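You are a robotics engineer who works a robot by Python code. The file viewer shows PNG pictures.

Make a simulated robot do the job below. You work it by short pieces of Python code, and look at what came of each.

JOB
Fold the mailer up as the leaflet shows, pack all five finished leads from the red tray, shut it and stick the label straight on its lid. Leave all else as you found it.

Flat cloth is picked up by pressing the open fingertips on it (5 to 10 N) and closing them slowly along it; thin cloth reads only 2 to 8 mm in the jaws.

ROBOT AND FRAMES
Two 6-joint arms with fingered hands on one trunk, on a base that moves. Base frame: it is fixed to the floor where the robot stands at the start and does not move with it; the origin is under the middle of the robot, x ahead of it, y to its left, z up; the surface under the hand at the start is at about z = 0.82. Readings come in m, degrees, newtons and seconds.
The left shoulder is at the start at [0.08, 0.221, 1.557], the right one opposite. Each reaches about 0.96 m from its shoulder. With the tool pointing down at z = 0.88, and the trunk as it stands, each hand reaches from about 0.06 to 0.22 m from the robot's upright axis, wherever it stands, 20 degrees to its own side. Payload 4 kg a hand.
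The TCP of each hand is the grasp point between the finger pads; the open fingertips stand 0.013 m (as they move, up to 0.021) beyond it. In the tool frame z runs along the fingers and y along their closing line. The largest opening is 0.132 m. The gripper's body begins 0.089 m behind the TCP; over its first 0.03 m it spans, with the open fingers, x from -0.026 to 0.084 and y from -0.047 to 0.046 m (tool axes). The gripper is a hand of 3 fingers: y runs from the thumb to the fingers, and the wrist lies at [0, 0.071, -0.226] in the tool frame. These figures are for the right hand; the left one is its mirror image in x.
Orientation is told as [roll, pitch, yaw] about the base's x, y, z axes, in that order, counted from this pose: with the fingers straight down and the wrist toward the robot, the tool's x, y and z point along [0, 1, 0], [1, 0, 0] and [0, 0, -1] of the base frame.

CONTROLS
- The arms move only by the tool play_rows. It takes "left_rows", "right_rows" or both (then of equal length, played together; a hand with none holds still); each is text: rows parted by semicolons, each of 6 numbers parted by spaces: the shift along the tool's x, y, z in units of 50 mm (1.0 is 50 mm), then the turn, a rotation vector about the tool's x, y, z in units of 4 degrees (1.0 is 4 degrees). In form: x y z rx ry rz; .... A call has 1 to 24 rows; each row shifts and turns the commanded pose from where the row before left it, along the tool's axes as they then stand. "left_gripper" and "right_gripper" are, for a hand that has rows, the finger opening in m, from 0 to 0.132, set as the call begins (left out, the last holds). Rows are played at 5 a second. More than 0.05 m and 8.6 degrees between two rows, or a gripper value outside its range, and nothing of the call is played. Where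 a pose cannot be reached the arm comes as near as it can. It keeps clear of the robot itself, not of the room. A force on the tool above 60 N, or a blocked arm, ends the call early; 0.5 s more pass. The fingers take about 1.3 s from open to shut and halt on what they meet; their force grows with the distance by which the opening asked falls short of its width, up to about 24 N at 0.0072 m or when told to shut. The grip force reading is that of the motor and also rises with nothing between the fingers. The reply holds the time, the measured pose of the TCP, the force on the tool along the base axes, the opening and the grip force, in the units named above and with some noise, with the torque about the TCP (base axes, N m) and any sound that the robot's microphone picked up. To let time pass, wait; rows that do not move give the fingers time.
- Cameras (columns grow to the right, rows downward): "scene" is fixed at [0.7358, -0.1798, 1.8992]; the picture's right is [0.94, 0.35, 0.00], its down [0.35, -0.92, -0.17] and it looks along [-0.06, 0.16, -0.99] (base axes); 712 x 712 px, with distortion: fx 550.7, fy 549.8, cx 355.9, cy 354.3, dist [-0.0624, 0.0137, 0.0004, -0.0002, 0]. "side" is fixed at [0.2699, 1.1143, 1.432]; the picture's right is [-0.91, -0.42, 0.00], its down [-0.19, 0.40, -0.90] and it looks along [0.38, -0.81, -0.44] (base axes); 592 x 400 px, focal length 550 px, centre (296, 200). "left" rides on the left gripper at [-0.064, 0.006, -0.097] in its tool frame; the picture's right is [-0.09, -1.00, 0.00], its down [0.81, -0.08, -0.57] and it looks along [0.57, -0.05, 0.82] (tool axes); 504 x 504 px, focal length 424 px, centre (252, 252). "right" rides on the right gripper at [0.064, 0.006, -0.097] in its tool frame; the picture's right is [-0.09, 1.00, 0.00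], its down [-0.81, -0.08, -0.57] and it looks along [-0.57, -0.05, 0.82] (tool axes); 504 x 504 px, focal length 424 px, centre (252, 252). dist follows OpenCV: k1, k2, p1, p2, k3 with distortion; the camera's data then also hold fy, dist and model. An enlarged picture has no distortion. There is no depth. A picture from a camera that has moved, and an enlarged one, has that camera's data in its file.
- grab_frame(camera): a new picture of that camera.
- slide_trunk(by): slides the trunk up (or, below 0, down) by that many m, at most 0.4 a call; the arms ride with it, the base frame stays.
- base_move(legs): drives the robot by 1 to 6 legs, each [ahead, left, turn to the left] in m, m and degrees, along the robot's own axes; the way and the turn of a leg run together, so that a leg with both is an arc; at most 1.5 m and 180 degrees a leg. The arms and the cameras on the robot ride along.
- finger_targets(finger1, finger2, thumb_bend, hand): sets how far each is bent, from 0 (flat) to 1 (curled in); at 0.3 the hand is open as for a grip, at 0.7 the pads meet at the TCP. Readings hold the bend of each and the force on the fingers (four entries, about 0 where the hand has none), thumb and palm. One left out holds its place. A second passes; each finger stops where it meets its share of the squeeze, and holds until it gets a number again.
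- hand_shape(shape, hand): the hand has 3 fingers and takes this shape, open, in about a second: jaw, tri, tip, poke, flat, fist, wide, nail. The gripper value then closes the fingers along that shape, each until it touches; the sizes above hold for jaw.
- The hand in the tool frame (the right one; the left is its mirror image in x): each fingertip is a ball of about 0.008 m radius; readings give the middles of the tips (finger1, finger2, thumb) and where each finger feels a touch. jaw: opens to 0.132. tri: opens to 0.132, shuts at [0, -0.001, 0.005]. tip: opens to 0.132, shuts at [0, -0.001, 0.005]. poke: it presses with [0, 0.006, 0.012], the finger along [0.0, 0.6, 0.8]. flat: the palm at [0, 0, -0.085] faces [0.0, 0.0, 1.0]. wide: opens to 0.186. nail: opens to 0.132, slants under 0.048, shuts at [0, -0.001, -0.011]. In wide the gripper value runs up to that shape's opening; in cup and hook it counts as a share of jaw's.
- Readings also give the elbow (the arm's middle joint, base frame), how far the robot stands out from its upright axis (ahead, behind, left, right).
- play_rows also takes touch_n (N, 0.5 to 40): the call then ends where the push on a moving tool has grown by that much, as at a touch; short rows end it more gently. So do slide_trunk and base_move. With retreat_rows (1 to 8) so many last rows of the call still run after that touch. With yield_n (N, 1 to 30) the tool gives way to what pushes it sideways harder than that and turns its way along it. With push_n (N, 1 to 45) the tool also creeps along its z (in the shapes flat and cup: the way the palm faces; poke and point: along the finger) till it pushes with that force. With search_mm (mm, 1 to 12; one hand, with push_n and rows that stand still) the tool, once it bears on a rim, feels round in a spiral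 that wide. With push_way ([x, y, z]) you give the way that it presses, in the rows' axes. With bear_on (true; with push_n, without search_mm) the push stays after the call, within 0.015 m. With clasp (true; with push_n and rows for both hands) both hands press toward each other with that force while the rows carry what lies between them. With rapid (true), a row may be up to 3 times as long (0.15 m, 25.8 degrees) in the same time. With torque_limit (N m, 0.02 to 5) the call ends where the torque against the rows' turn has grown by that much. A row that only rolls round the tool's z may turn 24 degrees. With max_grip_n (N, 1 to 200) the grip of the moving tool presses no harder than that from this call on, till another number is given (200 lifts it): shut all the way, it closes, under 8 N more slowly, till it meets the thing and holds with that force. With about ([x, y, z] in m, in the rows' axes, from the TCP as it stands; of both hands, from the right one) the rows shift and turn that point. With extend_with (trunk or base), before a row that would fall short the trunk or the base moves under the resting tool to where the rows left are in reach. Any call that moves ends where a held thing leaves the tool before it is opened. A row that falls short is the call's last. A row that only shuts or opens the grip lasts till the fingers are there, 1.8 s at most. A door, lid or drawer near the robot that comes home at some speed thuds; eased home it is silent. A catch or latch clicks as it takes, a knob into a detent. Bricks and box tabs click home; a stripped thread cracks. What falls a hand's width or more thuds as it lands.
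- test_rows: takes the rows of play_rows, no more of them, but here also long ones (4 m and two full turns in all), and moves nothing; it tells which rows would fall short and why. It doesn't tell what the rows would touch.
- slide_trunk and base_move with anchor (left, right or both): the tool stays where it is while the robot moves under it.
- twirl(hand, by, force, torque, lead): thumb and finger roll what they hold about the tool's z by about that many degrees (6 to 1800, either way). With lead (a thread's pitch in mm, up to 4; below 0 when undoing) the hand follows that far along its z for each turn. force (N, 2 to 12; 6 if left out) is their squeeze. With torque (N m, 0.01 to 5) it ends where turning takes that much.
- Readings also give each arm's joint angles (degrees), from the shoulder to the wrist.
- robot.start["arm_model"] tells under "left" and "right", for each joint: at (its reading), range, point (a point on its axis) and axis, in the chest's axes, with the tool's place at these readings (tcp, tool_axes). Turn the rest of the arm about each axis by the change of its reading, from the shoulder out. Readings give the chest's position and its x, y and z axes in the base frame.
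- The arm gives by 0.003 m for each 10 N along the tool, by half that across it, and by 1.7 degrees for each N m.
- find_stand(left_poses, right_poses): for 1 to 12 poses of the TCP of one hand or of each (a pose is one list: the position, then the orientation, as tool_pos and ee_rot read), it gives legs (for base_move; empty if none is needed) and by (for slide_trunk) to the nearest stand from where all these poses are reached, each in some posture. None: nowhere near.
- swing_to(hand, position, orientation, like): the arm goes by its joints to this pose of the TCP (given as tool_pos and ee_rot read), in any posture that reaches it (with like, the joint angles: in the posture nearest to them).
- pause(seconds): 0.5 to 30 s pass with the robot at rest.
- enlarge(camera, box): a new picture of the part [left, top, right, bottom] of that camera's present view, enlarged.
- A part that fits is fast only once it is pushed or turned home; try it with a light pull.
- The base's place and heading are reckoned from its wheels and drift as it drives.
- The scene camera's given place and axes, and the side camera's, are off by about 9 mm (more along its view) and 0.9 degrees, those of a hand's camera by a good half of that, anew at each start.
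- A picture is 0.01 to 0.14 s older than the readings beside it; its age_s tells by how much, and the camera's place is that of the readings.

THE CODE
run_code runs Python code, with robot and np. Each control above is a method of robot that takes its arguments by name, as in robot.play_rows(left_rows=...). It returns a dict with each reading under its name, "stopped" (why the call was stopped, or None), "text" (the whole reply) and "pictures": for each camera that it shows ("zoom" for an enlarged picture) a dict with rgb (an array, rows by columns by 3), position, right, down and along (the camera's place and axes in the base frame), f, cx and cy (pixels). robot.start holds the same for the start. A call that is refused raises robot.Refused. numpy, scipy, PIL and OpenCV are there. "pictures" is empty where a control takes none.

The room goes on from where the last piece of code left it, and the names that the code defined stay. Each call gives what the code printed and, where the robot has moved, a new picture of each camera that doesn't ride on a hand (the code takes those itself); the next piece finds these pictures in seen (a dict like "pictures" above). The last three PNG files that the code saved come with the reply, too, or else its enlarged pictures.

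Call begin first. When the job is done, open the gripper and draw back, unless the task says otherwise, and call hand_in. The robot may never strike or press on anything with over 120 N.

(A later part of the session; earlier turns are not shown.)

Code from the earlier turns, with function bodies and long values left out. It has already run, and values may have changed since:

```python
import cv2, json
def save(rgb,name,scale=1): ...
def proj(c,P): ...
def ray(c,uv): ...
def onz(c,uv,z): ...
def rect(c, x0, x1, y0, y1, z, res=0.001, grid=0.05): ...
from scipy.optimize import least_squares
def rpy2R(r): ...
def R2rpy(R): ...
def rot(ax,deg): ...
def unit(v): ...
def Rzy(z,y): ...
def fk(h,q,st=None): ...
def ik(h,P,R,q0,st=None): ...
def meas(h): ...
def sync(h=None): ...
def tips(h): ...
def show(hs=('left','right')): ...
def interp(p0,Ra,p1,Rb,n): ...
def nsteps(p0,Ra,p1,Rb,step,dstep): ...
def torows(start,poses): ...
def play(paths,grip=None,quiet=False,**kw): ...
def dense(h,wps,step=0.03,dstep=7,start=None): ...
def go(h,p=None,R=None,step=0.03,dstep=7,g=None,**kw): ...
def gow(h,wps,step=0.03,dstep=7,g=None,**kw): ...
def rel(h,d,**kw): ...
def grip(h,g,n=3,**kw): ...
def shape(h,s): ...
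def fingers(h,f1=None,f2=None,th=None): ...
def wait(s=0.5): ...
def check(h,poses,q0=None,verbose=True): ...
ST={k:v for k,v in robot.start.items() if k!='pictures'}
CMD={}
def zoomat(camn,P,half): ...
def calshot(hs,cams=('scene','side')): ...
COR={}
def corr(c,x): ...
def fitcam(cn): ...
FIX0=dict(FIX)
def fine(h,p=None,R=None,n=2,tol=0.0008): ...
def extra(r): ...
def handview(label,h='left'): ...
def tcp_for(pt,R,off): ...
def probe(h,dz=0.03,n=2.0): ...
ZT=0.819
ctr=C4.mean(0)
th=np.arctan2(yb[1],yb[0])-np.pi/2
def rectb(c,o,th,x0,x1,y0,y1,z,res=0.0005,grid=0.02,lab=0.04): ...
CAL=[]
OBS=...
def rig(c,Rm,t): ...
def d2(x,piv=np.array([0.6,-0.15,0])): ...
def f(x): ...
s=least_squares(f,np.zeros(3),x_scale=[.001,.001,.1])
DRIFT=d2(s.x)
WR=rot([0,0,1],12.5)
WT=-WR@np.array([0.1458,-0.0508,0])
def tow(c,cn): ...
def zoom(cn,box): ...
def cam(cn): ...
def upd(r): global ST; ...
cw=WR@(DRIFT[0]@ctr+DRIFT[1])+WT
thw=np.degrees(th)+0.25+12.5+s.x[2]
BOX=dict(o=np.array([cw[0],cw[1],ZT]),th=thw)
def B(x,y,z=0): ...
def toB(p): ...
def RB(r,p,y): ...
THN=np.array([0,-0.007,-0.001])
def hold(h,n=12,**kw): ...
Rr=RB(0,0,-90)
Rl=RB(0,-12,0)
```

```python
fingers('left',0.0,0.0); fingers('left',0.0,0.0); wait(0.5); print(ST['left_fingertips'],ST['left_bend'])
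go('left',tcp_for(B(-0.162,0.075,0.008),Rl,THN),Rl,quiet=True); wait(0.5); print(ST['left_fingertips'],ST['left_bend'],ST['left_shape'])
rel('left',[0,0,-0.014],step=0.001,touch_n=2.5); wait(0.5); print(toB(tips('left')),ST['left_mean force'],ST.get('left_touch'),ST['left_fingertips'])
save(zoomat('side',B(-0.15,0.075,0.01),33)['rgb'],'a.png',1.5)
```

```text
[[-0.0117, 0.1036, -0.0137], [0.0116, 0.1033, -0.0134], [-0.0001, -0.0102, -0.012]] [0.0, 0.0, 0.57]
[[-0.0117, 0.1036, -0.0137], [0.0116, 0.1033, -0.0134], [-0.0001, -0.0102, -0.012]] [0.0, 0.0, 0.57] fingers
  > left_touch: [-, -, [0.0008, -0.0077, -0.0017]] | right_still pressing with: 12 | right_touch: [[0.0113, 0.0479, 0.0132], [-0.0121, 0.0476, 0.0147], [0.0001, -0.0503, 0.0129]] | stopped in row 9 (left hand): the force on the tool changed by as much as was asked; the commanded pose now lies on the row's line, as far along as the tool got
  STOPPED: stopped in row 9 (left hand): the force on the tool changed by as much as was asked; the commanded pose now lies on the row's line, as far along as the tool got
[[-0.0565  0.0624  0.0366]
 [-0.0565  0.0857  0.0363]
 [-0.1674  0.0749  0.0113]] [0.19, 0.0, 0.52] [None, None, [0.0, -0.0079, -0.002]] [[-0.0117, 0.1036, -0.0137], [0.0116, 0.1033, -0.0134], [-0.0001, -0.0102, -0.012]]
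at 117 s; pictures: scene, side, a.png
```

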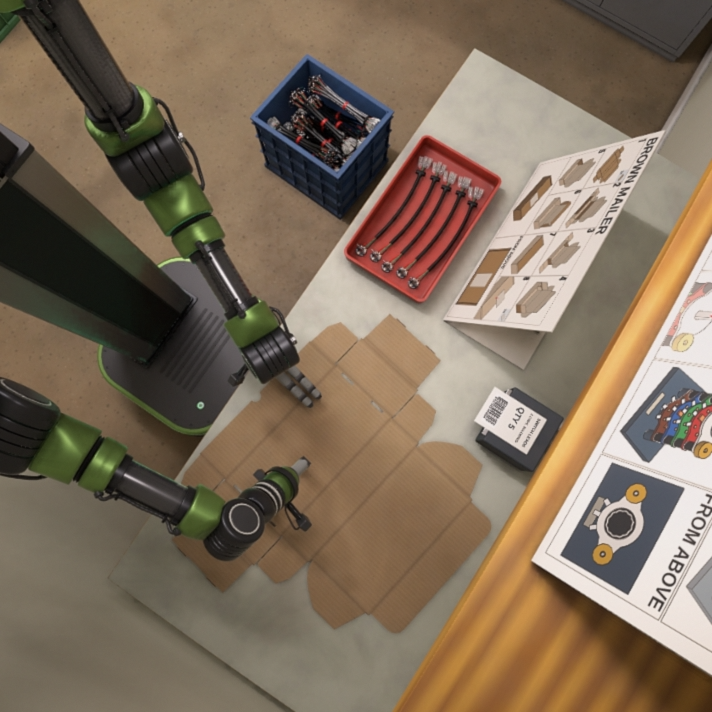

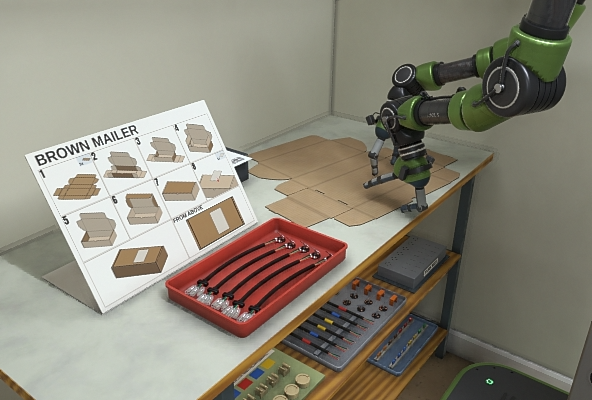

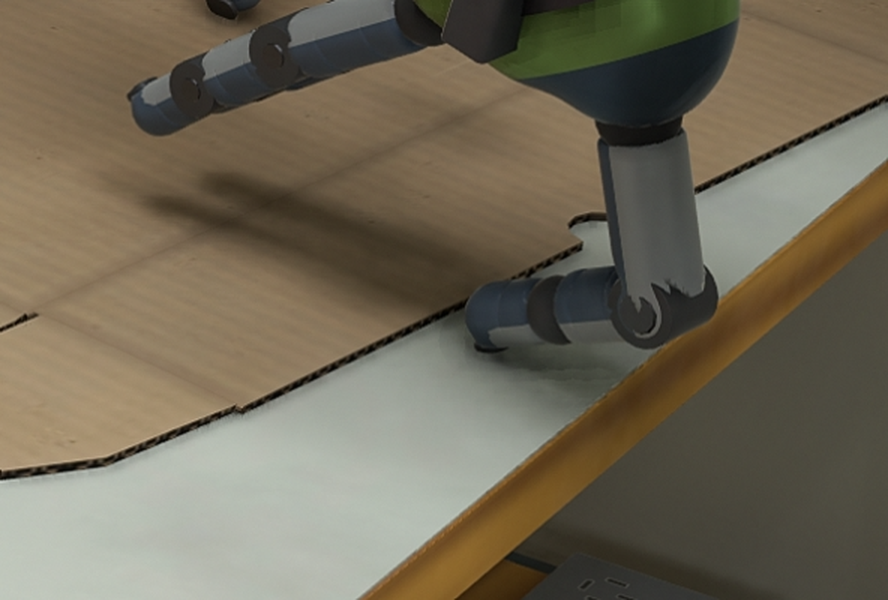

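```python
def st(h):
    p,R=meas(h); t=ST.get(h+'_touch'); 
    tt=[None if x is None else (toB(p+R@np.array(x))*1000).round(1).tolist() for x in t] if t else None
    print(h[0],'tips',(toB(tips(h))*1000).round(1).tolist(),'F',(np.array(ST[h+'_ft_force'])@rot([0,0,1],BOX['th'])).round(1),'ff',ST[h+'_finger forces'],'touch',tt)
_upd=upd
def upd(r):
    for h in('left','right'):
        ST.pop(h+'_touch',None)
    return _upd(r)
def extra(r):
    out=[]
    for l in r['text'].split('\n'):
        k=l.split(':')[0]
        if k in robot.start or 'joints allow' in k or 'mean force' in k or k.endswith('_touch') or 'still pressing' in k: continue
        out.append(l[:160])
    return ' | '.join(out)
def bdir(v): return rot([0,0,1],BOX['th'])@np.array(v,float)
def down(h): return (CMD[h][1].T@np.array([0,0,-1.])).round(4).tolist()
for i in range(5):
    rel('left',bdir([0.004,0,0]),step=0.001,push_n=3,push_way=down('left')); st('left')
    if (np.array(ST['left_ft_force'])@bdir([1,0,0]))<-6: break
save(zoomat('side',B(-0.15,0.075,0.01),33)['rgb'],'a.png',1.5)
```

```text
l tips [[-54.2, 61.9, 36.0], [-54.2, 85.2, 35.7], [-165.0, 74.3, 10.7]] F [-1.2 -0.8  1.9] ff [0.0, 0.0, 0.1, 0.0, 3.0, 0.1] touch [None, None, [-159.5, 74.6, 1.6]]
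l tips [[-50.2, 60.7, 36.1], [-50.2, 84.0, 35.8], [-161.0, 73.1, 10.8]] F [-0.2 -0.3  2.1] ff [0.1, 0.1, 0.0, 0.1, 2.0, 0.0] touch [None, None, [-155.8, 73.5, 2.5]]
l tips [[-45.4, 62.3, 36.2], [-45.4, 85.6, 35.9], [-156.9, 74.0, 12.0]] F [-1.  -0.2  3.2] ff [0.0, 0.0, 0.0, 0.0, 3.1, 0.1] touch [None, None, [-150.8, 75.9, 1.3]]
l tips [[-42.4, 60.7, 35.5], [-42.5, 84.0, 35.1], [-153.0, 73.6, 10.4]] F [-4.6 -0.1  4.9] ff [0.1, 0.0, 0.0, 0.0, 5.8, 0.0] touch [None, None, [-147.7, 72.4, 1.8]]
l tips [[-37.9, 63.4, 36.4], [-38.0, 86.7, 36.1], [-149.7, 75.8, 11.0]] F [-4.7 -0.2  4.2] ff [0.0, 0.1, 0.1, 0.0, 6.5, 0.0] touch [None, None, [-145.4, 75.8, 4.3]]
at 123 s; pictures: scene, side, a.png
```

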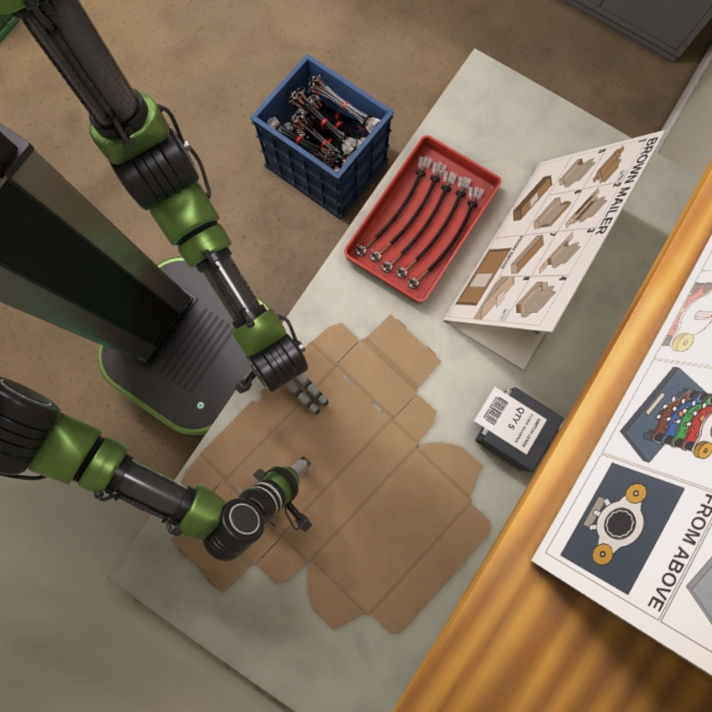

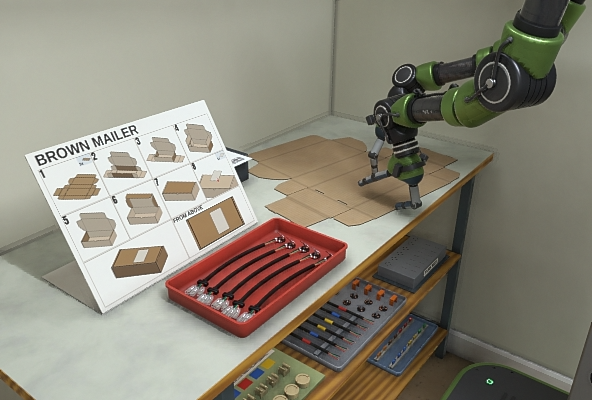

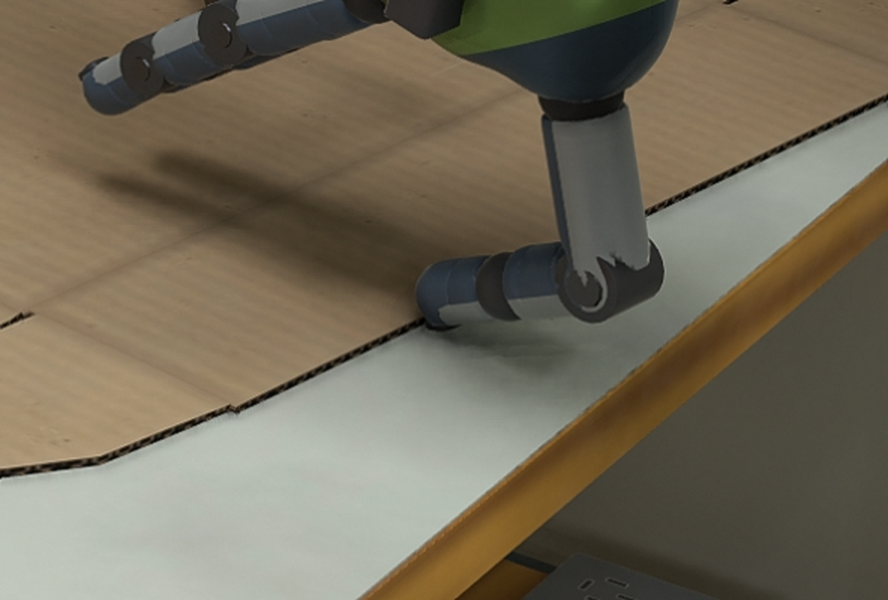

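```python
p0=CMD['left'][0].copy(); Rl=CMD['left'][1]
def arcp(a,r=0.073,comp=0.0): a=np.radians(a); return p0+bdir([r-(r-comp)*np.cos(a),0,(r-comp)*np.sin(a)])
for a0,a1 in((0,8),(8,20)):
    play({'left':[(arcp(a,comp=0.0005),Rl) for a in np.arange(a0+1,a1+0.1,1)]}); st('left')
save(zoomat('side',B(-0.15,0.075,0.02),45)['rgb'],'a.png',1.5)
```

```text
l tips [[-34.3, 62.0, 44.8], [-34.3, 85.3, 44.5], [-146.1, 74.4, 19.6]] F [-0.   0.5 -0.2] ff [0.1, 0.0, 0.0, 0.0, 0.0, 0.0] touch None
l tips [[-32.4, 62.2, 59.6], [-32.5, 85.5, 59.2], [-144.2, 74.4, 34.2]] F [ 0.   0.4 -0.2] ff [0.0, 0.1, 0.0, 0.0, 0.0, 0.1] touch None
at 128 s; pictures: scene, side, a.png
```

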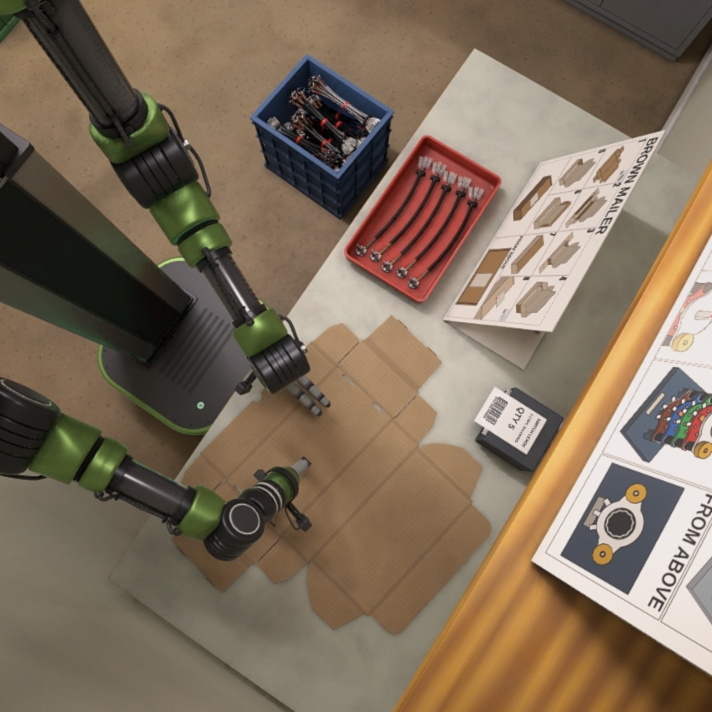

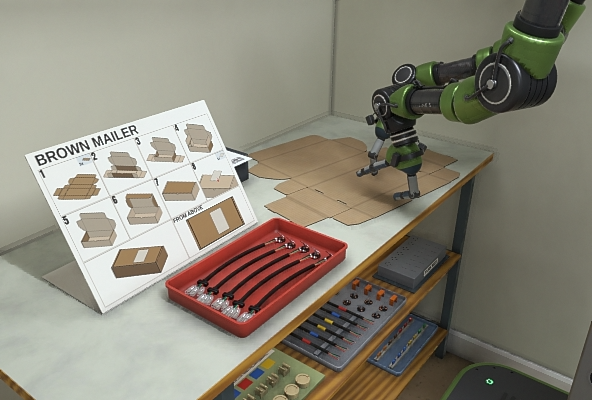

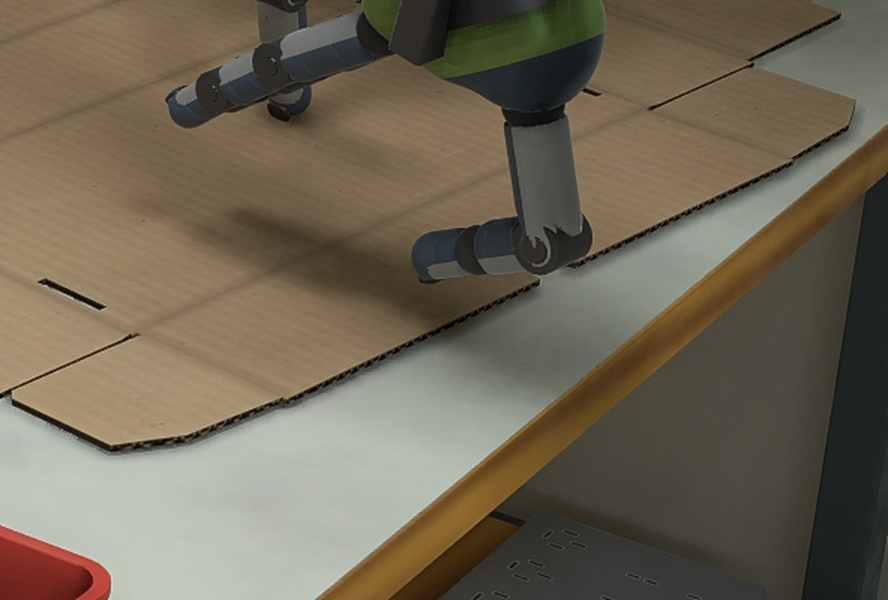

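```python
sync()
play({'left':dense('left',[(CMD['left'][0]+[0,0.02,0.06],None),([0.42,0.22,0.98],rpy2R([0,-30,0]))]),'right':dense('right',[(CMD['right'][0]+[0,0,0.06],None),([0.42,-0.27,0.98],rpy2R([0,-30,0]))])})
shape('left','jaw'); shape('right','jaw')
mdl=r'''
def T4(R=np.eye(3),t=(0,0,0)): M=np.eye(4); M[:3,:3]=R; M[:3,3]=t; return M
def hinge(p,ax,deg):
    R=rot(ax,deg); p=np.array([p[0],p[1],0.])/1000; return T4(R,p-R@p)
def panels(a):
    g=lambda k:a.get(k,0); P={}
    def add(n,M,pts): 
        q=np.array([[x/1000,y/1000,0,1] for x,y in pts]); P[n]=(q@M.T)[:,:3]
    I=T4(t=(0,0,0.0025))
    add('base',I,[(-76.5,-158),(76.5,-158),(76.5,158),(-76.5,158)])
    F=I@hinge((-76.5,0),(0,1,0),g('F')); add('F',F,[(-76.5,-155),(-149.5,-155),(-149.5,-11),(-139,0),(-149.5,11),(-149.5,155),(-76.5,155)])
    K=I@hinge((76.5,0),(0,-1,0),g('K')); add('K',K,[(76.5,-155),(149.5,-155),(149.5,155),(76.5,155)])
    L=K@hinge((149.5,0),(0,-1,0),g('L')); add('L',L,[(149.5,-147.5),(299.5,-147.5),(299.5,147.5),(149.5,147.5)])
    U=L@hinge((299.5,0),(0,-1,0),g('T')); add('T',U,[(299.5,-142),(346,-142),(360,-136),(366,-122),(366,122),(360,136),(346,142),(299.5,142)])
    for s,n in((1,'l'),(-1,'r')):
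        ax=(s,0,0)
        add('eF'+n,F@hinge((0,155*s),ax,g('eF'+n)),[(-80.5,155*s),(-80.5,227*s),(-132,227*s),(-144,201*s),(-147,155*s)])
        add('eK'+n,K@hinge((0,155*s),ax,g('eK'+n)),[(79.5,155*s),(79.5,227*s),(132,227*s),(144,201*s),(147,155*s)])
        add('D'+n,L@hinge((0,147.5*s),ax,g('D'+n)),[(152,147.5*s),(157,163*s),(170,180*s),(190,196*s),(215,211*s),(270,211*s),(292,147.5*s)])
        S=I@hinge((0,158*s),ax,g('S'+n)); add('S'+n,S,[(-77.5,158*s),(-77.5,232*s),(77.5,232*s),(77.5,158*s)])
        M=S@hinge((0,232*s),ax,g('I'+n)/2); M2=M@hinge((0,238.5*s),ax,g('I'+n)/2)
        add('I'+n,M2,[(-74,238.5*s),(-71,309*s),(71,309*s),(74,238.5*s)])
        for x in(-40,40): add('slot%d%s'%(x,n),I,[(x-16,149*s),(x+16,149*s),(x+16,154*s),(x-16,154*s)])
    return P
ANG={}
def overlay(c,a=None,scale=1,only=None,col=(0,255,0)):
    im=np.asarray(c['rgb']).astype(np.uint8); im=cv2.resize(im,None,fx=scale,fy=scale,interpolation=cv2.INTER_CUBIC)
    for n,q in panels(ANG if a is None else a).items():
        if only and not any(n.startswith(o) for o in only): continue
        uv=(proj(c,np.array([B(*x) for x in q]))+0.5)*scale-0.5
        cv2.polylines(im,[(uv*16).round().astype(np.int32)],True,col,1,cv2.LINE_AA,4)
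    return im
def segfit(c,a=None,names=None):
    """fit flat-blank pose to the brown mask's outline"""
    im=np.asarray(c['rgb']).astype(float); br=(im[...,0]-im[...,2])/(im.sum(2)+1)
    return br
'''
exec(mdl)
z=zoom('scene',[150,290,520,660]); BOX['th']=-12.3; save(overlay(z,scale=2),'a.png')
```

```text
at 134 s; pictures: scene, side, a.png
```

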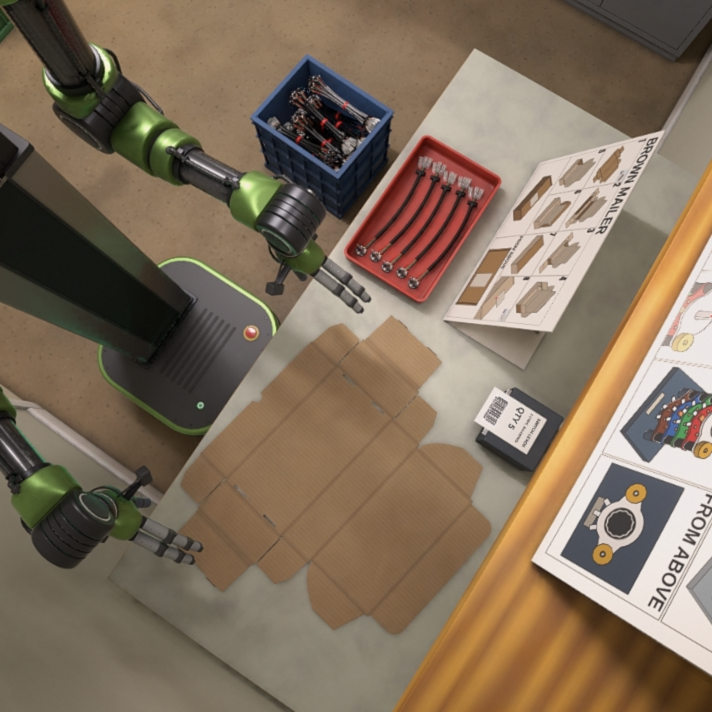

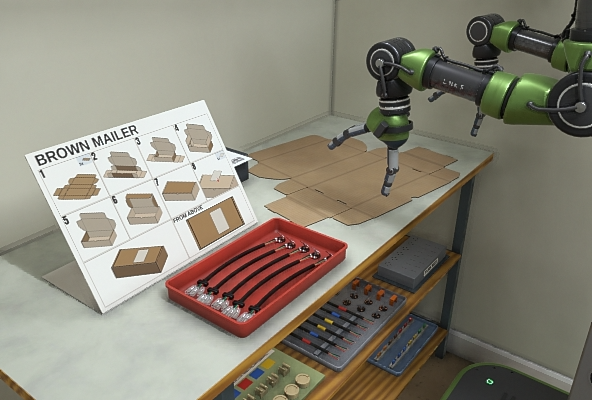

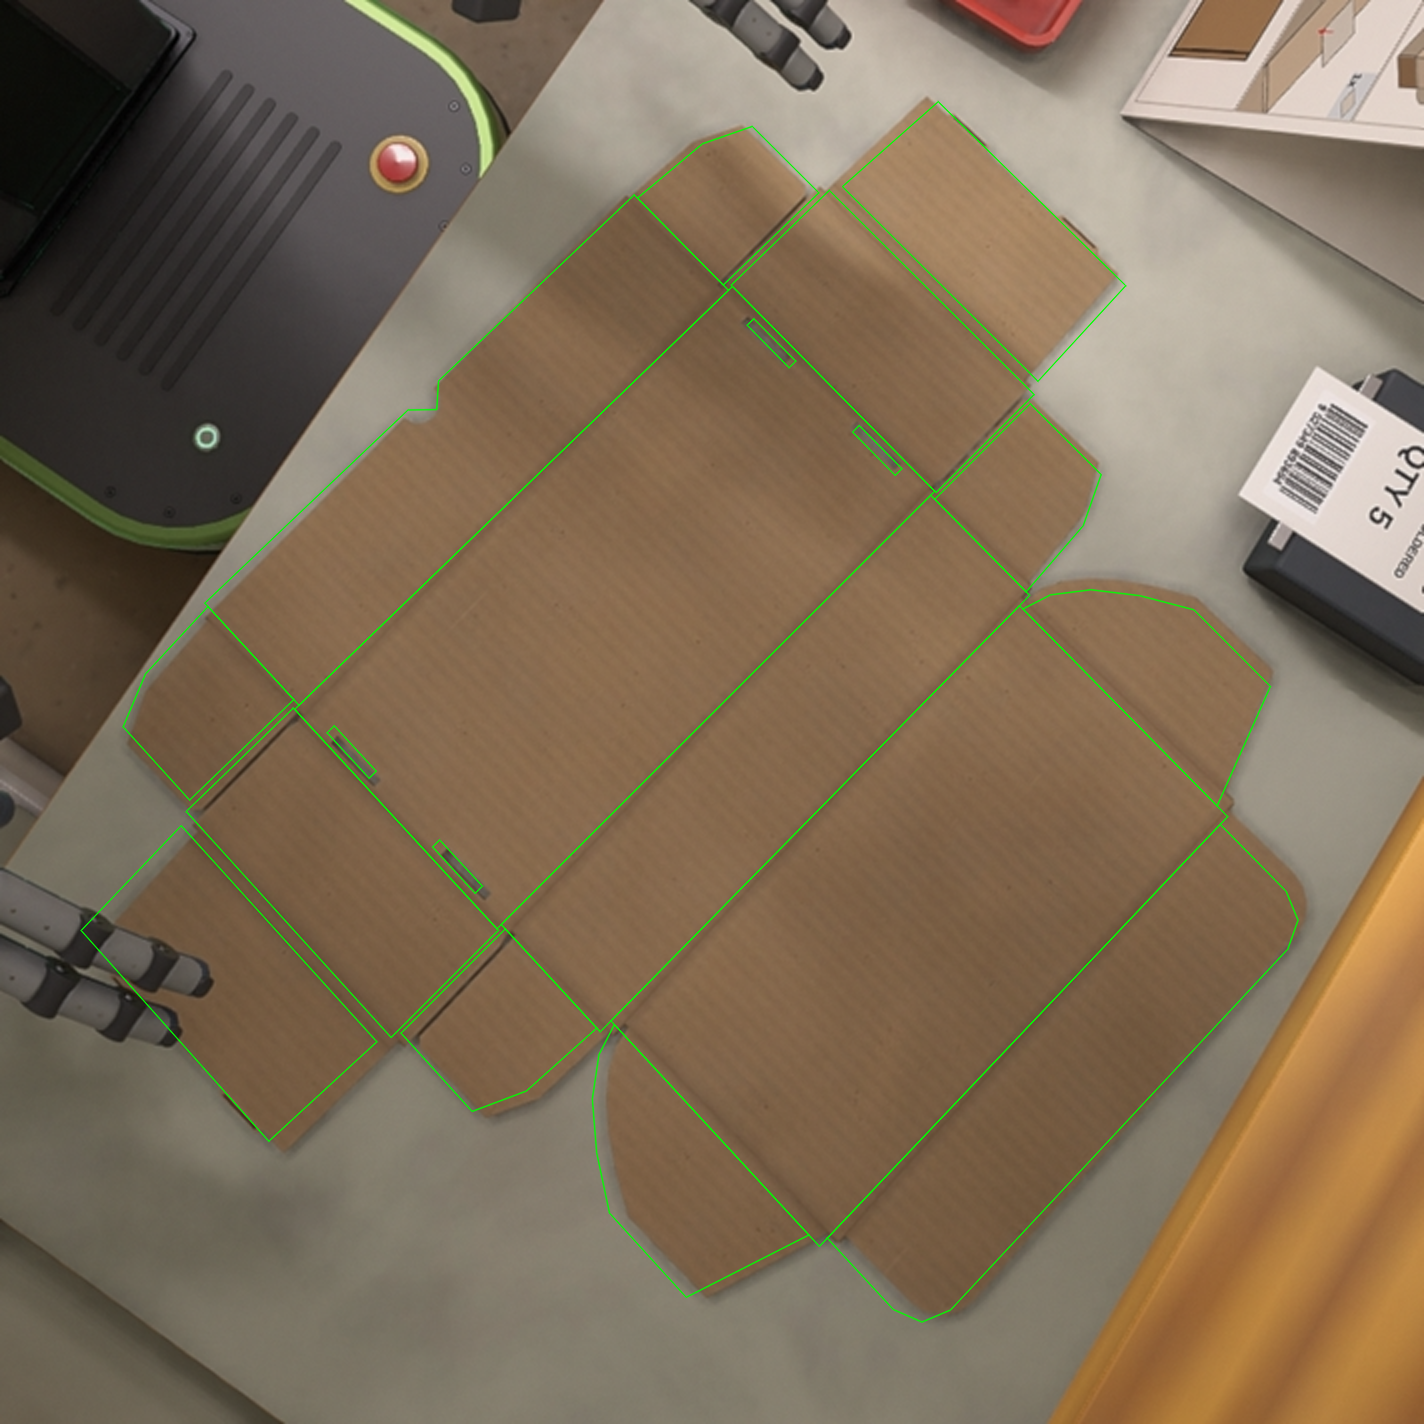

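```python
def fitbox(c,pairs,scale=1):
    def f(x):
        BOX['o']=np.array([x[0],x[1],ZT]); BOX['th']=x[2]
        return ((proj(c,np.array([B(*(np.array(m)/1000)) for m,_ in pairs]))+0.5)*scale-0.5-np.array([u for _,u in pairs])).ravel()
    s=least_squares(f,[BOX['o'][0],BOX['o'][1],BOX['th']],x_scale=[.001,.001,.2]); f(s.x); print('box',s.x,s.fun.round(1))
fitbox(z,[((-40,151.5,3),(766,339)),((40,151.5,3),(875,444)),((-40,-151.5,3),(355,761)),((40,-151.5,3),(465,873))],2)
hp={'left':np.array([0.025,0.115,0]),'right':np.array([0.025,-0.115,0])}
paths={h:dense(h,[(B(*hp[h])+[0,0,0.06],RB(0,0,0)),(B(*hp[h])+[0,0,0.024],None)]) for h in hp}
for h in hp: check(h,paths[h])
o0,th0=BOX['o'].copy(),BOX['th']; o1=np.array([0.4375,-0.04,ZT])
for h in hp: check(h,[(o1+hp[h]+[0,0,0.017],rpy2R([0,0,0]))])
play(paths); 
for h in hp: fine(h)
for h in hp:
    rel(h,[0,0,-0.015],step=0.002,touch_n=3,quiet=True); st(h)
```

```text
box [  0.5351  -0.0381 -10.748 ] [-0.6  1.1 -1.   0.4  1.2 -0.5  0.2 -0.9]
check left err 41.3 qend [-16.  43.   0.  12.   3. -87.   4.] qmin [ -16.   -9.    0.   12.    0. -114.    2.] qmax [ -3.  46.   0. 106.   3. -87.   6.]
check right err 9.1 qend [ -6.  41.   0.  12.  11. -90.  13.] qmin [  -6.   -8.    0.   12.   -1. -115.   -4.] qmax [  5.  42.   0. 105.  11. -90.  16.]
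check left err 0.0 qend [ -17.   24.    0.   40.   11. -103.   16.] qmin [ -17.   24.    0.   40.   11. -103.   16.] qmax [ -17.   24.    0.   40.   11. -103.   16.]
check right err 0.0 qend [  -8.   20.    0.   47.    6. -106.    8.] qmin [  -8.   20.    0.   47.    6. -106.    8.] qmax [  -8.   20.    0.   47.    6. -106.    8.]
  > left hand out of reach, approached as far as the arm can: row 9 (row 9: the arm is stretched; short by 0.023 m and 3.0 degrees) | right hand out of reach, approached as far as the arm can: row 9 (row 9: the arm is stretched; short by 0.015 m and 0.0 degrees)
  STOPPED: None
l tips [[80.3, 112.5, 61.8], [80.0, 136.0, 62.2], [-68.9, 122.3, 54.9]] F [ 1.3  0.6 -0.2] ff [0.0, 0.0, 0.0, 0.0, 0.1, 0.0] touch None
r tips [[97.7, -106.0, 24.2], [99.0, -129.1, 23.5], [-51.3, -118.2, 25.2]] F [-0.1 -0.4  0.7] ff [0.0, 0.0, 0.0, 0.1, 0.1, 0.1] touch None
at 141 s; pictures: scene, side
```

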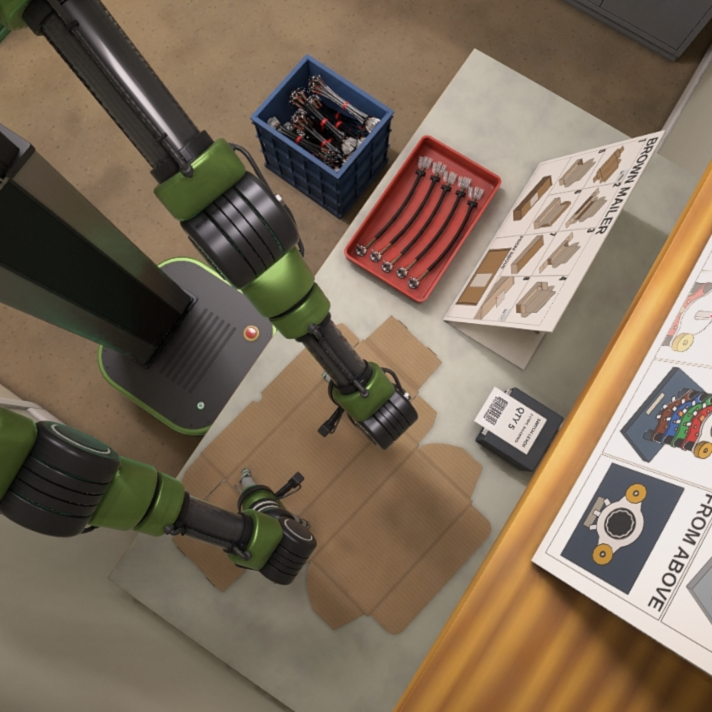

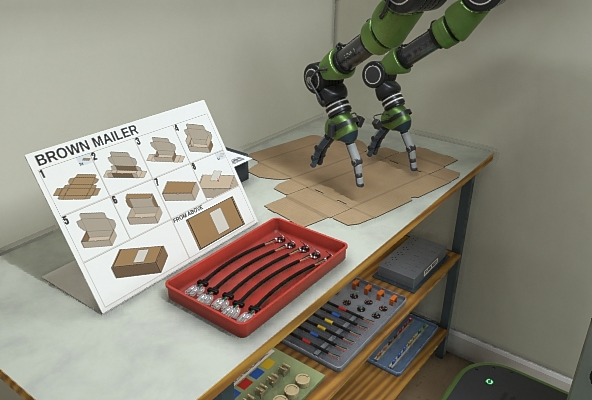

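```python
_play=play
def play(paths,grip=None,quiet=False,force=False,**kw):
    if not force:
        for h,v in paths.items():
            sub=v[::max(1,len(v)//8)]+[v[-1]]
            e,qs=check(h,sub,verbose=False)
            if e>4: raise Exception('unreachable %s err %.1f q %s'%(h,e,np.round(qs)))
    return _play(paths,grip=grip,quiet=quiet,**kw)
def trunk(z,anchor='both'):
    by=z-ST['chest position'][2]
    r=upd(robot.slide_trunk(by=by,anchor=anchor) if anchor else robot.slide_trunk(by=by)); e=extra(r)
    if e: print(e)
    wait(0.5); sync(); print('chest',ST['chest position'])
trunk(1.51)
hp={'left':np.array([0.015,0.115,0]),'right':np.array([0.015,-0.115,0])}
for h in hp: check(h,[(o1+hp[h]+[0,0,0.017],rpy2R([0,0,0]))]); check(h,[(B(*hp[h])+[0,0,0.017],RB(0,0,0))])
play({h:dense(h,[(B(*hp[h])+[0,0,0.026],RB(0,0,0))]) for h in hp})
for h in hp: fine(h)
for h in hp:
    rel(h,[0,0,-0.015],step=0.002,touch_n=3,quiet=True); st(h)
```

```text
left hand out of reach, approached as far as the arm can: row 1
chest [0.0042, -0.0031, 1.5654]
check left err 21.7 qend [-18.  43.   0.   2.  11. -88.  13.] qmin [-18.  43.   0.   2.  11. -88.  13.] qmax [-18.  43.   0.   2.  11. -88.  13.]
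check left err 34.7 qend [-16.  42.   0.  12.   3. -87.   4.] qmin [-16.  42.   0.  12.   3. -87.   4.] qmax [-16.  42.   0.  12.   3. -87.   4.]
check right err 29.9 qend [ -9.  42.   0.   2.   6. -90.   6.] qmin [ -9.  42.   0.   2.   6. -90.   6.] qmax [ -9.  42.   0.   2.   6. -90.   6.]
check right err 2.9 qend [ -6.  40.   0.  12.  11. -90.  13.] qmin [ -6.  40.   0.  12.  11. -90.  13.] qmax [ -6.  40.   0.  12.  11. -90.  13.]
Traceback (most recent call last):
  File "code23", line 18, in <module>
    play({h:dense(h,[(B(*hp[h])+[0,0,0.026],RB(0,0,0))]) for h in hp})
    ~~~~^^^^^^^^^^^^^^^^^^^^^^^^^^^^^^^^^^^^^^^^^^^^^^^^^^^^^^^^^^^^^^
  File "code23", line 8, in play
    if e>4: raise Exception('unreachable %s err %.1f q %s'%(h,e,np.round(qs)))
            ^^^^^^^^^^^^^^^^^^^^^^^^^^^^^^^^^^^^^^^^^^^^^^^^^^^^^^^^^^^^^^^^^^
Exception: unreachable left err 30.5 q [[-16.  44.   0.  12.   3. -91.   4.]
 [-16.  43.   0.  12.   3. -89.   4.]
 [-16.  43.   0.  12.   3. -89.   4.]]
at 143 s; pictures: scene, side
```

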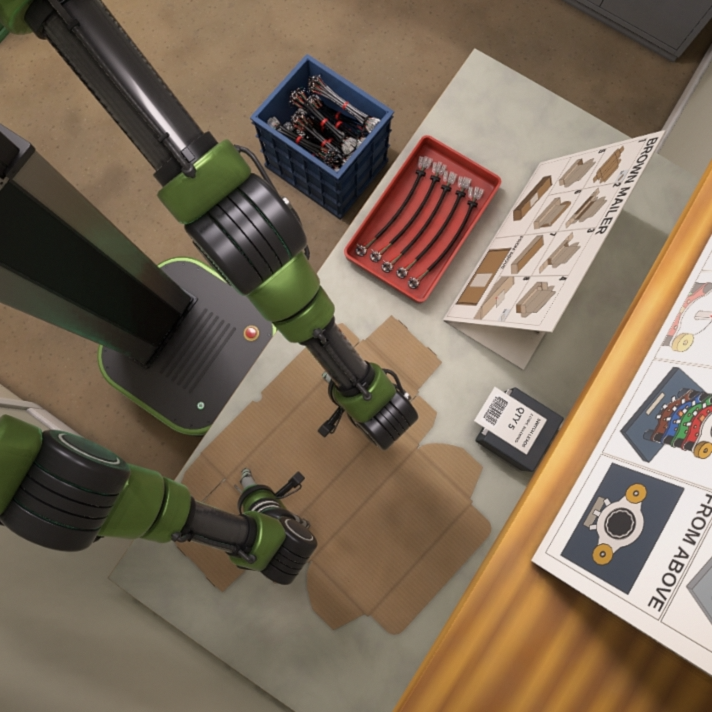

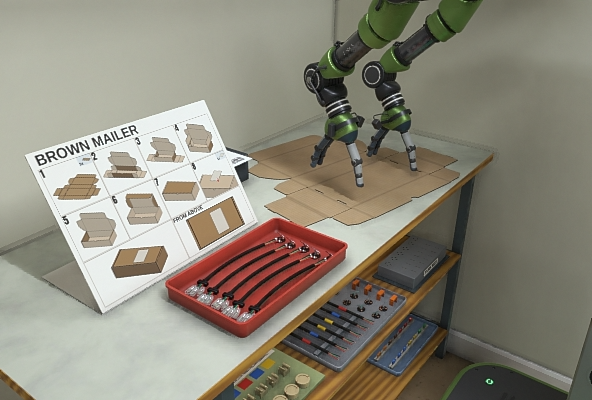

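```python
_ik=ik
def ik(h,P,R,q0,st=None):
    q0=np.array(q0,float)
    if q0[3]<35: q0[1]-=(35-q0[3])/2; q0[3]=35
    return _ik(h,P,R,q0,st)
play({h:dense(h,[(CMD[h][0]+[-0.05,0,0.02],RB(0,0,0))]) for h in hp})
trunk(1.51)
for h in hp: check(h,[(o1+hp[h]+[0,0,0.017],rpy2R([0,0,0]))]); check(h,[(B(*hp[h])+[0,0,0.017],RB(0,0,0))])
play({h:dense(h,[(B(*hp[h])+[0,0,0.026],RB(0,0,0))]) for h in hp})
for h in hp: fine(h)
for h in hp:
    rel(h,[0,0,-0.015],step=0.002,touch_n=3,quiet=True); st(h)
```

```text
> left hand out of reach, approached as far as the arm can: row 1 (row 1: joint 3 at its end (1 is at the shoulder); short by 0.026 m and 1.0 degrees) | right hand out of reach, approached as far as the arm can: row 1 (row 1: joint 3 at its end (1 is at the shoulder); short by 0.025 m and 0.0 degrees)
  STOPPED: None
right hand out of reach, approached as far as the arm can: row 1
chest [0.0051, -0.0031, 1.5647]
check left err 0.0 qend [ -18.   20.    0.   48.   12. -106.   17.] qmin [ -18.   20.    0.   48.   12. -106.   17.] qmax [ -18.   20.    0.   48.   12. -106.   17.]
check left err 33.9 qend [-16.  42.   0.  12.   3. -88.   4.] qmin [-16.  42.   0.  12.   3. -88.   4.] qmax [-16.  42.   0.  12.   3. -88.   4.]
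check right err 0.0 qend [  -9.   16.    0.   54.    6. -109.    9.] qmin [  -9.   16.    0.   54.    6. -109.    9.] qmax [  -9.   16.    0.   54.    6. -109.    9.]
check right err 2.1 qend [ -6.  40.   0.  12.  11. -91.  13.] qmin [ -6.  40.   0.  12.  11. -91.  13.] qmax [ -6.  40.   0.  12.  11. -91.  13.]
Traceback (most recent call last):
  File "code24", line 10, in <module>
    play({h:dense(h,[(B(*hp[h])+[0,0,0.026],RB(0,0,0))]) for h in hp})
    ~~~~^^^^^^^^^^^^^^^^^^^^^^^^^^^^^^^^^^^^^^^^^^^^^^^^^^^^^^^^^^^^^^
  File "code23", line 8, in play
    if e>4: raise Exception('unreachable %s err %.1f q %s'%(h,e,np.round(qs)))
            ^^^^^^^^^^^^^^^^^^^^^^^^^^^^^^^^^^^^^^^^^^^^^^^^^^^^^^^^^^^^^^^^^^
Exception: unreachable left err 29.7 q [[-16.  44.   0.  12.   3. -92.   5.]
 [-16.  43.   0.  12.   3. -89.   4.]
 [-16.  43.   0.  12.   3. -89.   4.]]
at 145 s; pictures: scene, side
```

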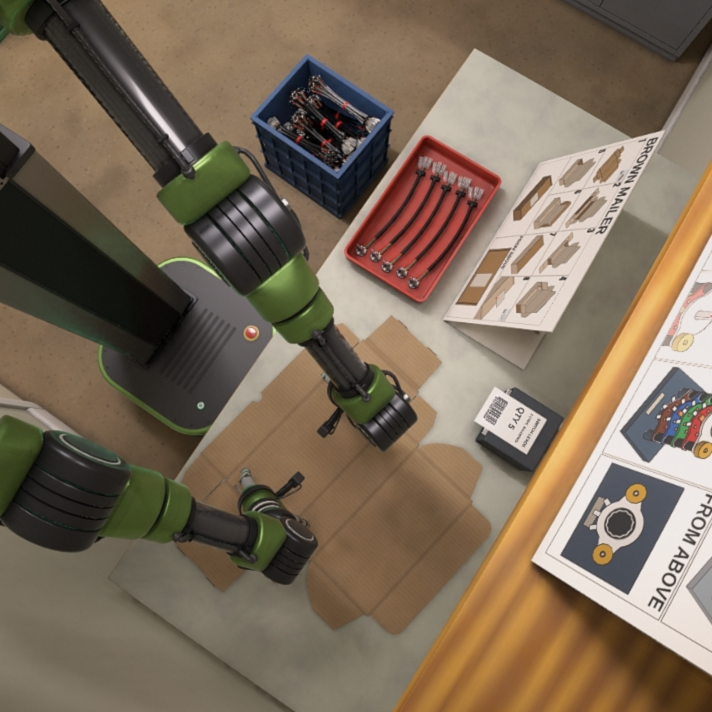

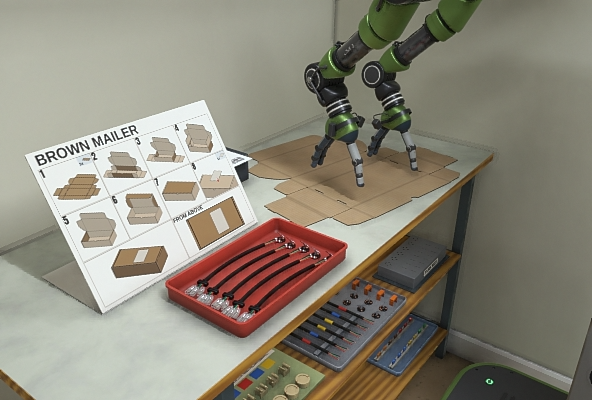

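```python
show()
def swingsim(h,p,R,q0=None,like=None,verbose=True):
    q0=np.array(ST[h+'_joint angles'] if q0 is None else q0,float); q1,e=ik(h,p,R,q0 if like is None else like)
    out=[]
    for s in np.linspace(0,1,11):
        pp,RR,pts=fk(h,q0+(q1-q0)*s); T=np.array(ST[h+'_fingertips'])@RR.T+pp; out.append(np.r_[pp,T[:,2].min(),pts[5]])
    if verbose: print(h,e,q1.round()); print(np.array(out).round(3))
    return q1
def swing(h,p,R,like=None):
    q1=swingsim(h,p,R,like=like,verbose=False)
    r=upd(robot.swing_to(hand=h,position=(WR.T@(np.array(p)-WT)).tolist(),orientation=R2rpy(WR.T@R).tolist(),like=q1.tolist())); e=extra(r)
    if e: print(e)
    wait(0.5); sync(h); show(h)
tg={h:(CMD[h][0]+[-0.04,0,0.08],RB(0,-10,0)) for h in hp}
for h in hp: swingsim(h,*tg[h])
```

```text
left p [0.5634 0.0824 0.8834] rpy [0.6, -2.6, -9.8] F [-0.15, -0.24, 0.6] gap 0.1311 gf 0.0 ff [0.0, 0.0, 0.0, 0.0, 0.0, 0.0] q [-15.3, 50.4, 0.0, 1.5, 2.9, -89.0, 4.7]
right p [ 0.5348 -0.1583  0.8502] rpy [-0.1, 0.3, -10.8] F [-0.74, -0.37, -0.2] gap 0.1312 gf 0.0 ff [0.0, 0.0, 0.0, 0.0, 0.1, 0.1] q [-5.8, 46.7, 0.0, 1.0, 10.6, -86.8, 12.3]
left 28.70548623527768 [ -17.   15.    0.   76.    3. -115.    7.]
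[[0.561 0.084 0.885 0.877 0.619 0.072 1.114]
 [0.568 0.08  0.882 0.873 0.621 0.069 1.112]
 [0.573 0.078 0.881 0.87  0.621 0.068 1.113]
 [0.575 0.075 0.883 0.87  0.618 0.067 1.115]
 [0.575 0.074 0.886 0.871 0.613 0.067 1.119]
 [0.573 0.073 0.891 0.875 0.605 0.067 1.125]
 [0.569 0.073 0.898 0.88  0.596 0.069 1.133]
 [0.562 0.074 0.907 0.888 0.584 0.071 1.143]
 [0.554 0.075 0.918 0.897 0.57  0.073 1.154]
 [0.543 0.077 0.931 0.908 0.554 0.077 1.167]
 [0.53  0.08  0.945 0.921 0.535 0.081 1.182]]
right 11.622903036061302 [  -8.    9.    0.   80.   10. -115.   21.]
[[ 0.533 -0.156  0.852  0.845  0.604 -0.169  1.077]
 [ 0.541 -0.155  0.848  0.843  0.606 -0.167  1.075]
 [ 0.545 -0.153  0.847  0.84   0.606 -0.166  1.076]
 [ 0.548 -0.152  0.849  0.84   0.603 -0.164  1.079]
 [ 0.548 -0.152  0.853  0.842  0.598 -0.163  1.084]
 [ 0.545 -0.152  0.859  0.847  0.59  -0.162  1.091]
 [ 0.54  -0.152  0.868  0.854  0.58  -0.162  1.1  ]
 [ 0.533 -0.152  0.878  0.863  0.568 -0.161  1.112]
 [ 0.523 -0.154  0.891  0.874  0.553 -0.162  1.126]
 [ 0.511 -0.155  0.906  0.887  0.536 -0.162  1.141]
 [ 0.497 -0.157  0.923  0.903  0.516 -0.163  1.159]]
at 145 s; pictures: none, as the robot has not moved
```

```python
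swing('left',CMD['left'][0]+[-0.04,0,0.04],RB(0,-15,0),like=[-16,20,0,60,3,-105,5])
swing('right',CMD['right'][0]+[-0.02,0,0.07],RB(0,-15,0),like=[-6,20,0,60,10,-105,15])
play({h:dense(h,[(B(*hp[h])+[-0.02,0,0.07],RB(0,-12,0))]) for h in hp})
trunk(1.515)
for h in hp: check(h,[(o1+hp[h]+[0,0,0.017],rpy2R([0,0,0]))]); check(h,[(B(*hp[h])+[0,0,0.017],RB(0,0,0))])
```

```text
left p [0.5234 0.0826 0.9232] rpy [-0.1, -14.9, -11.0] F [0.0, 0.0, -0.6] gap 0.1311 gf 0.1 ff [0.0, 0.1, 0.0, 0.1, 0.0, 0.1] q [-16.9, 14.5, 0.0, 73.5, 2.8, -112.7, 6.5]
right p [ 0.5149 -0.1582  0.9213] rpy [0.0, -14.9, -10.9] F [-0.6, -0.54, -0.4] gap 0.1312 gf 0.0 ff [0.1, 0.0, 0.1, 0.0, 0.1, 0.1] q [-8.2, 10.6, 0.0, 78.1, 8.6, -112.2, 20.7]
right hand out of reach, approached as far as the arm can: row 1
chest [0.003, -0.0032, 1.5325]
check left err 0.0 qend [ -18.   17.    0.   58.   12. -113.   19.] qmin [ -18.   17.    0.   58.   12. -113.   19.] qmax [ -18.   17.    0.   58.   12. -113.   19.]
check left err 20.4 qend [-16.  45.   0.  12.   3. -93.   4.] qmin [-16.  45.   0.  12.   3. -93.   4.] qmax [-16.  45.   0.  12.   3. -93.   4.]
check right err 4.5 qend [  -9.   14.    0.   62.    6. -115.    9.] qmin [  -9.   14.    0.   62.    6. -115.    9.] qmax [  -9.   14.    0.   62.    6. -115.    9.]
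check right err 0.0 qend [  -6.   30.    0.   37.   11. -106.   16.] qmin [  -6.   30.    0.   37.   11. -106.   16.] qmax [  -6.   30.    0.   37.   11. -106.   16.]
at 155 s; pictures: scene, side
```

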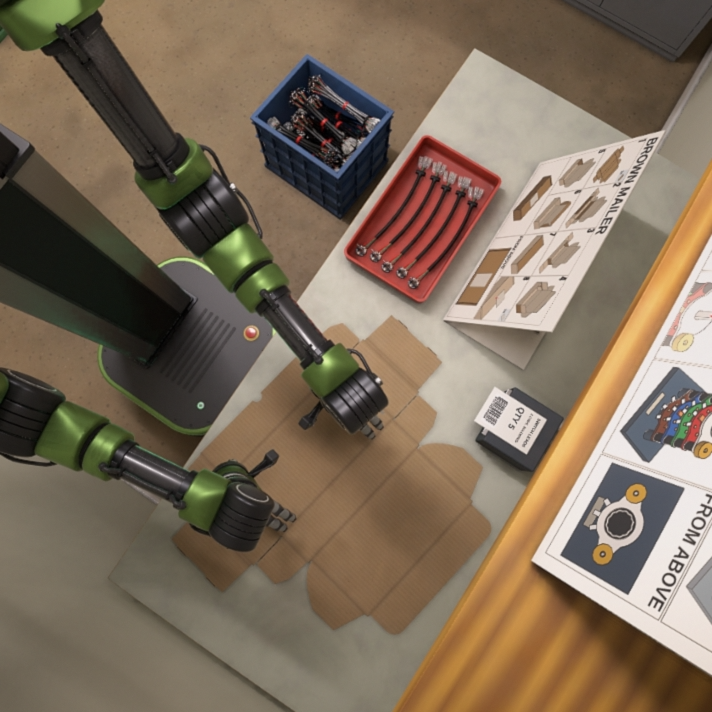

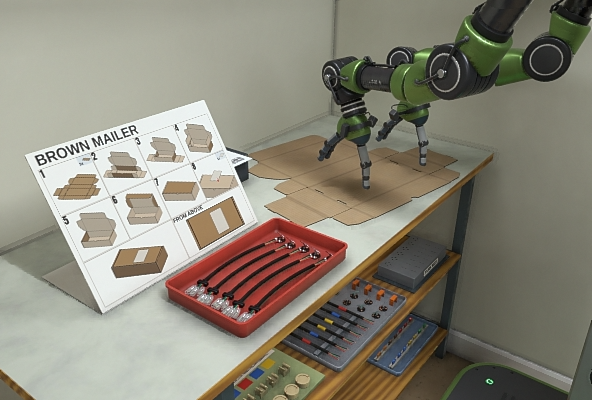

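```python
def play(paths,grip=None,quiet=False,force=False,**kw):
    if not force:
        for h,v in paths.items():
            sub=v[::max(1,len(v)//8)]+[v[-1]]
            e,qs=check(h,sub,verbose=False)
            if e>3 or min(q[3] for q in qs)<24: raise Exception('unreachable %s err %.1f q %s'%(h,e,np.round(qs)))
    return _play(paths,grip=grip,quiet=quiet,**kw)
hp={'left':np.array([0.0,0.14,0]),'right':np.array([0.0,-0.14,0])}; yw={'left':90,'right':-90}
play({h:dense(h,[(B(*hp[h])+[0,0,0.07],RB(0,-10,yw[h]*0.6)),(B(*hp[h])+[0,0,0.026],RB(0,0,yw[h]))]) for h in hp})
for h in hp: check(h,[(o1+hp[h]+[0,0,0.017],rpy2R([0,0,yw[h]]))]); fine(h)
for h in hp:
    rel(h,[0,0,-0.015],step=0.002,touch_n=3,quiet=True); st(h)
show()
```

```text
check left err 0.0 qend [ -8.  -1.   0.  81.  41. -78.  89.] qmin [ -8.  -1.   0.  81.  41. -78.  89.] qmax [ -8.  -1.   0.  81.  41. -78.  89.]
check right err 0.0 qend [  4.  -1.   0.  81.  40. -85.  80.] qmin [  4.  -1.   0.  81.  40. -85.  80.] qmax [  4.  -1.   0.  81.  40. -85.  80.]
l tips [[12.2, 213.3, 12.1], [-11.3, 213.4, 12.4], [0.1, 64.1, 12.3]] F [-0.4 -0.6  1.5] ff [0.2, 0.6, 0.0, 0.0, 0.7, 0.0] touch [None, [-13.1, 213.6, 5.1], [0.7, 64.4, 4.6]]
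r tips [[11.4, -213.4, 11.9], [-12.1, -213.8, 12.2], [-0.2, -64.4, 12.5]] F [-0.7 -0.4  1.2] ff [0.4, 0.5, 0.0, 0.1, 0.0, 0.0] touch [[10.6, -213.3, 3.1], [-11.6, -213.3, 4.0], None]
left p [0.5617 0.0999 0.8355] rpy [-0.0, -0.2, 79.4] F [-1.36, 1.03, 2.4] gap 0.1317 gf 0.0 ff [0.9, 0.3, 0.0, 0.0, 1.5, 0.0] q [-5.6, 23.1, 0.0, 49.1, 40.5, -79.3, 74.6]
right p [ 0.509  -0.175   0.8357] rpy [-0.2, 0.1, -101.1] F [-0.76, -0.27, 1.2] gap 0.1311 gf 0.0 ff [0.4, 0.5, 0.0, 0.1, 0.0, 0.0] q [2.8, 7.5, 0.0, 71.2, 41.1, -76.2, 89.0]
at 167 s; pictures: scene, side
```

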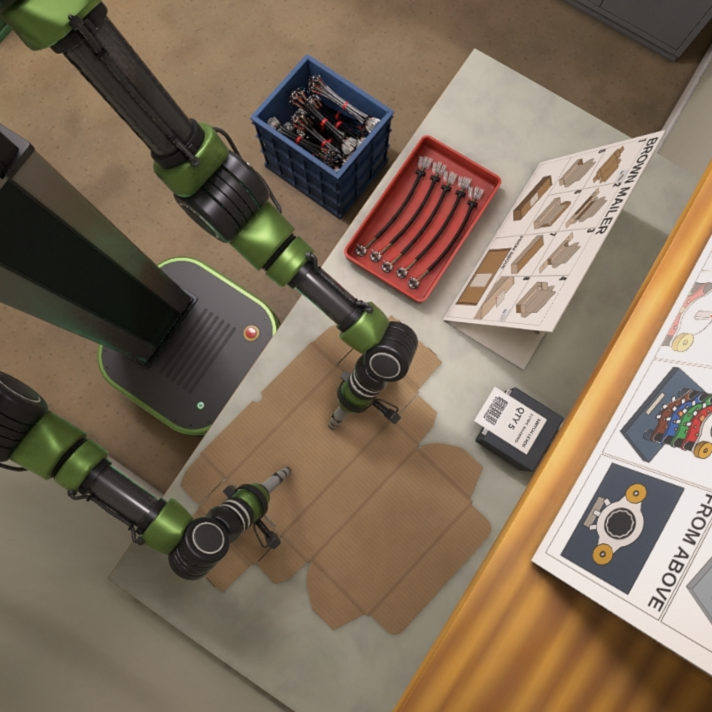

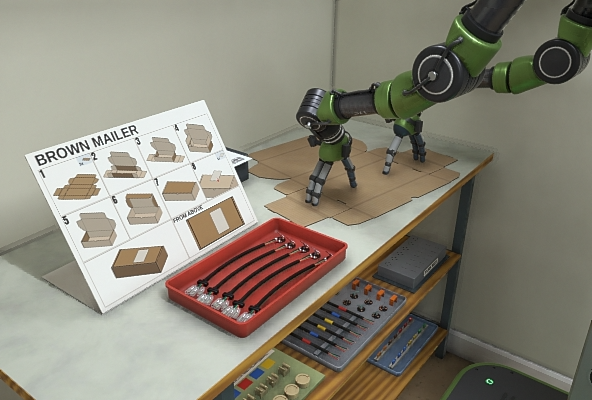

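```python
def slidebox(hs,o1,th1,n=20,push=6,**kw):
    o0,th0=BOX['o'].copy(),BOX['th']; paths={}
    for h in hs:
        p,R=CMD[h]; paths[h]=[]
        for s in np.arange(1,n+1)/n:
            Rz=rot([0,0,1],(th1-th0)*s); paths[h].append((o0+(o1-o0)*s+Rz@(p-o0),Rz@R))
        paths[h]=[CMD[h]]*3+paths[h]
    r=play(paths,push_n=push,**kw) if push else play(paths,**kw)
    BOX['o']=np.array(o1,float); BOX['th']=th1
    for h in hs: st(h)
slidebox(['left','right'],o1,0.0)
ZT=0.820; BOX['o'][2]=ZT
z=zoom('scene',[110,270,480,640]); save(overlay(z,scale=2),'a.png')
```

```text
l tips [[15.6, 212.4, 10.0], [-8.4, 213.1, 10.0], [3.1, 63.8, 10.4]] F [2.6 0.4 6.5] ff [1.1, 1.7, 0.0, 0.0, 3.2, 0.0] touch [[13.6, 213.9, 2.7], [-9.0, 212.8, 2.4], [3.1, 63.8, 3.8]]
r tips [[12.0, -213.6, 10.6], [-11.5, -213.9, 10.7], [1.1, -65.3, 11.9]] F [2.3 0.3 6.4] ff [2.6, 2.1, 0.1, 0.1, 1.3, 0.0] touch [[10.9, -214.1, 3.3], [-11.9, -212.9, 2.5], [1.2, -65.5, 3.6]]
at 172 s; pictures: scene, side, a.png
```

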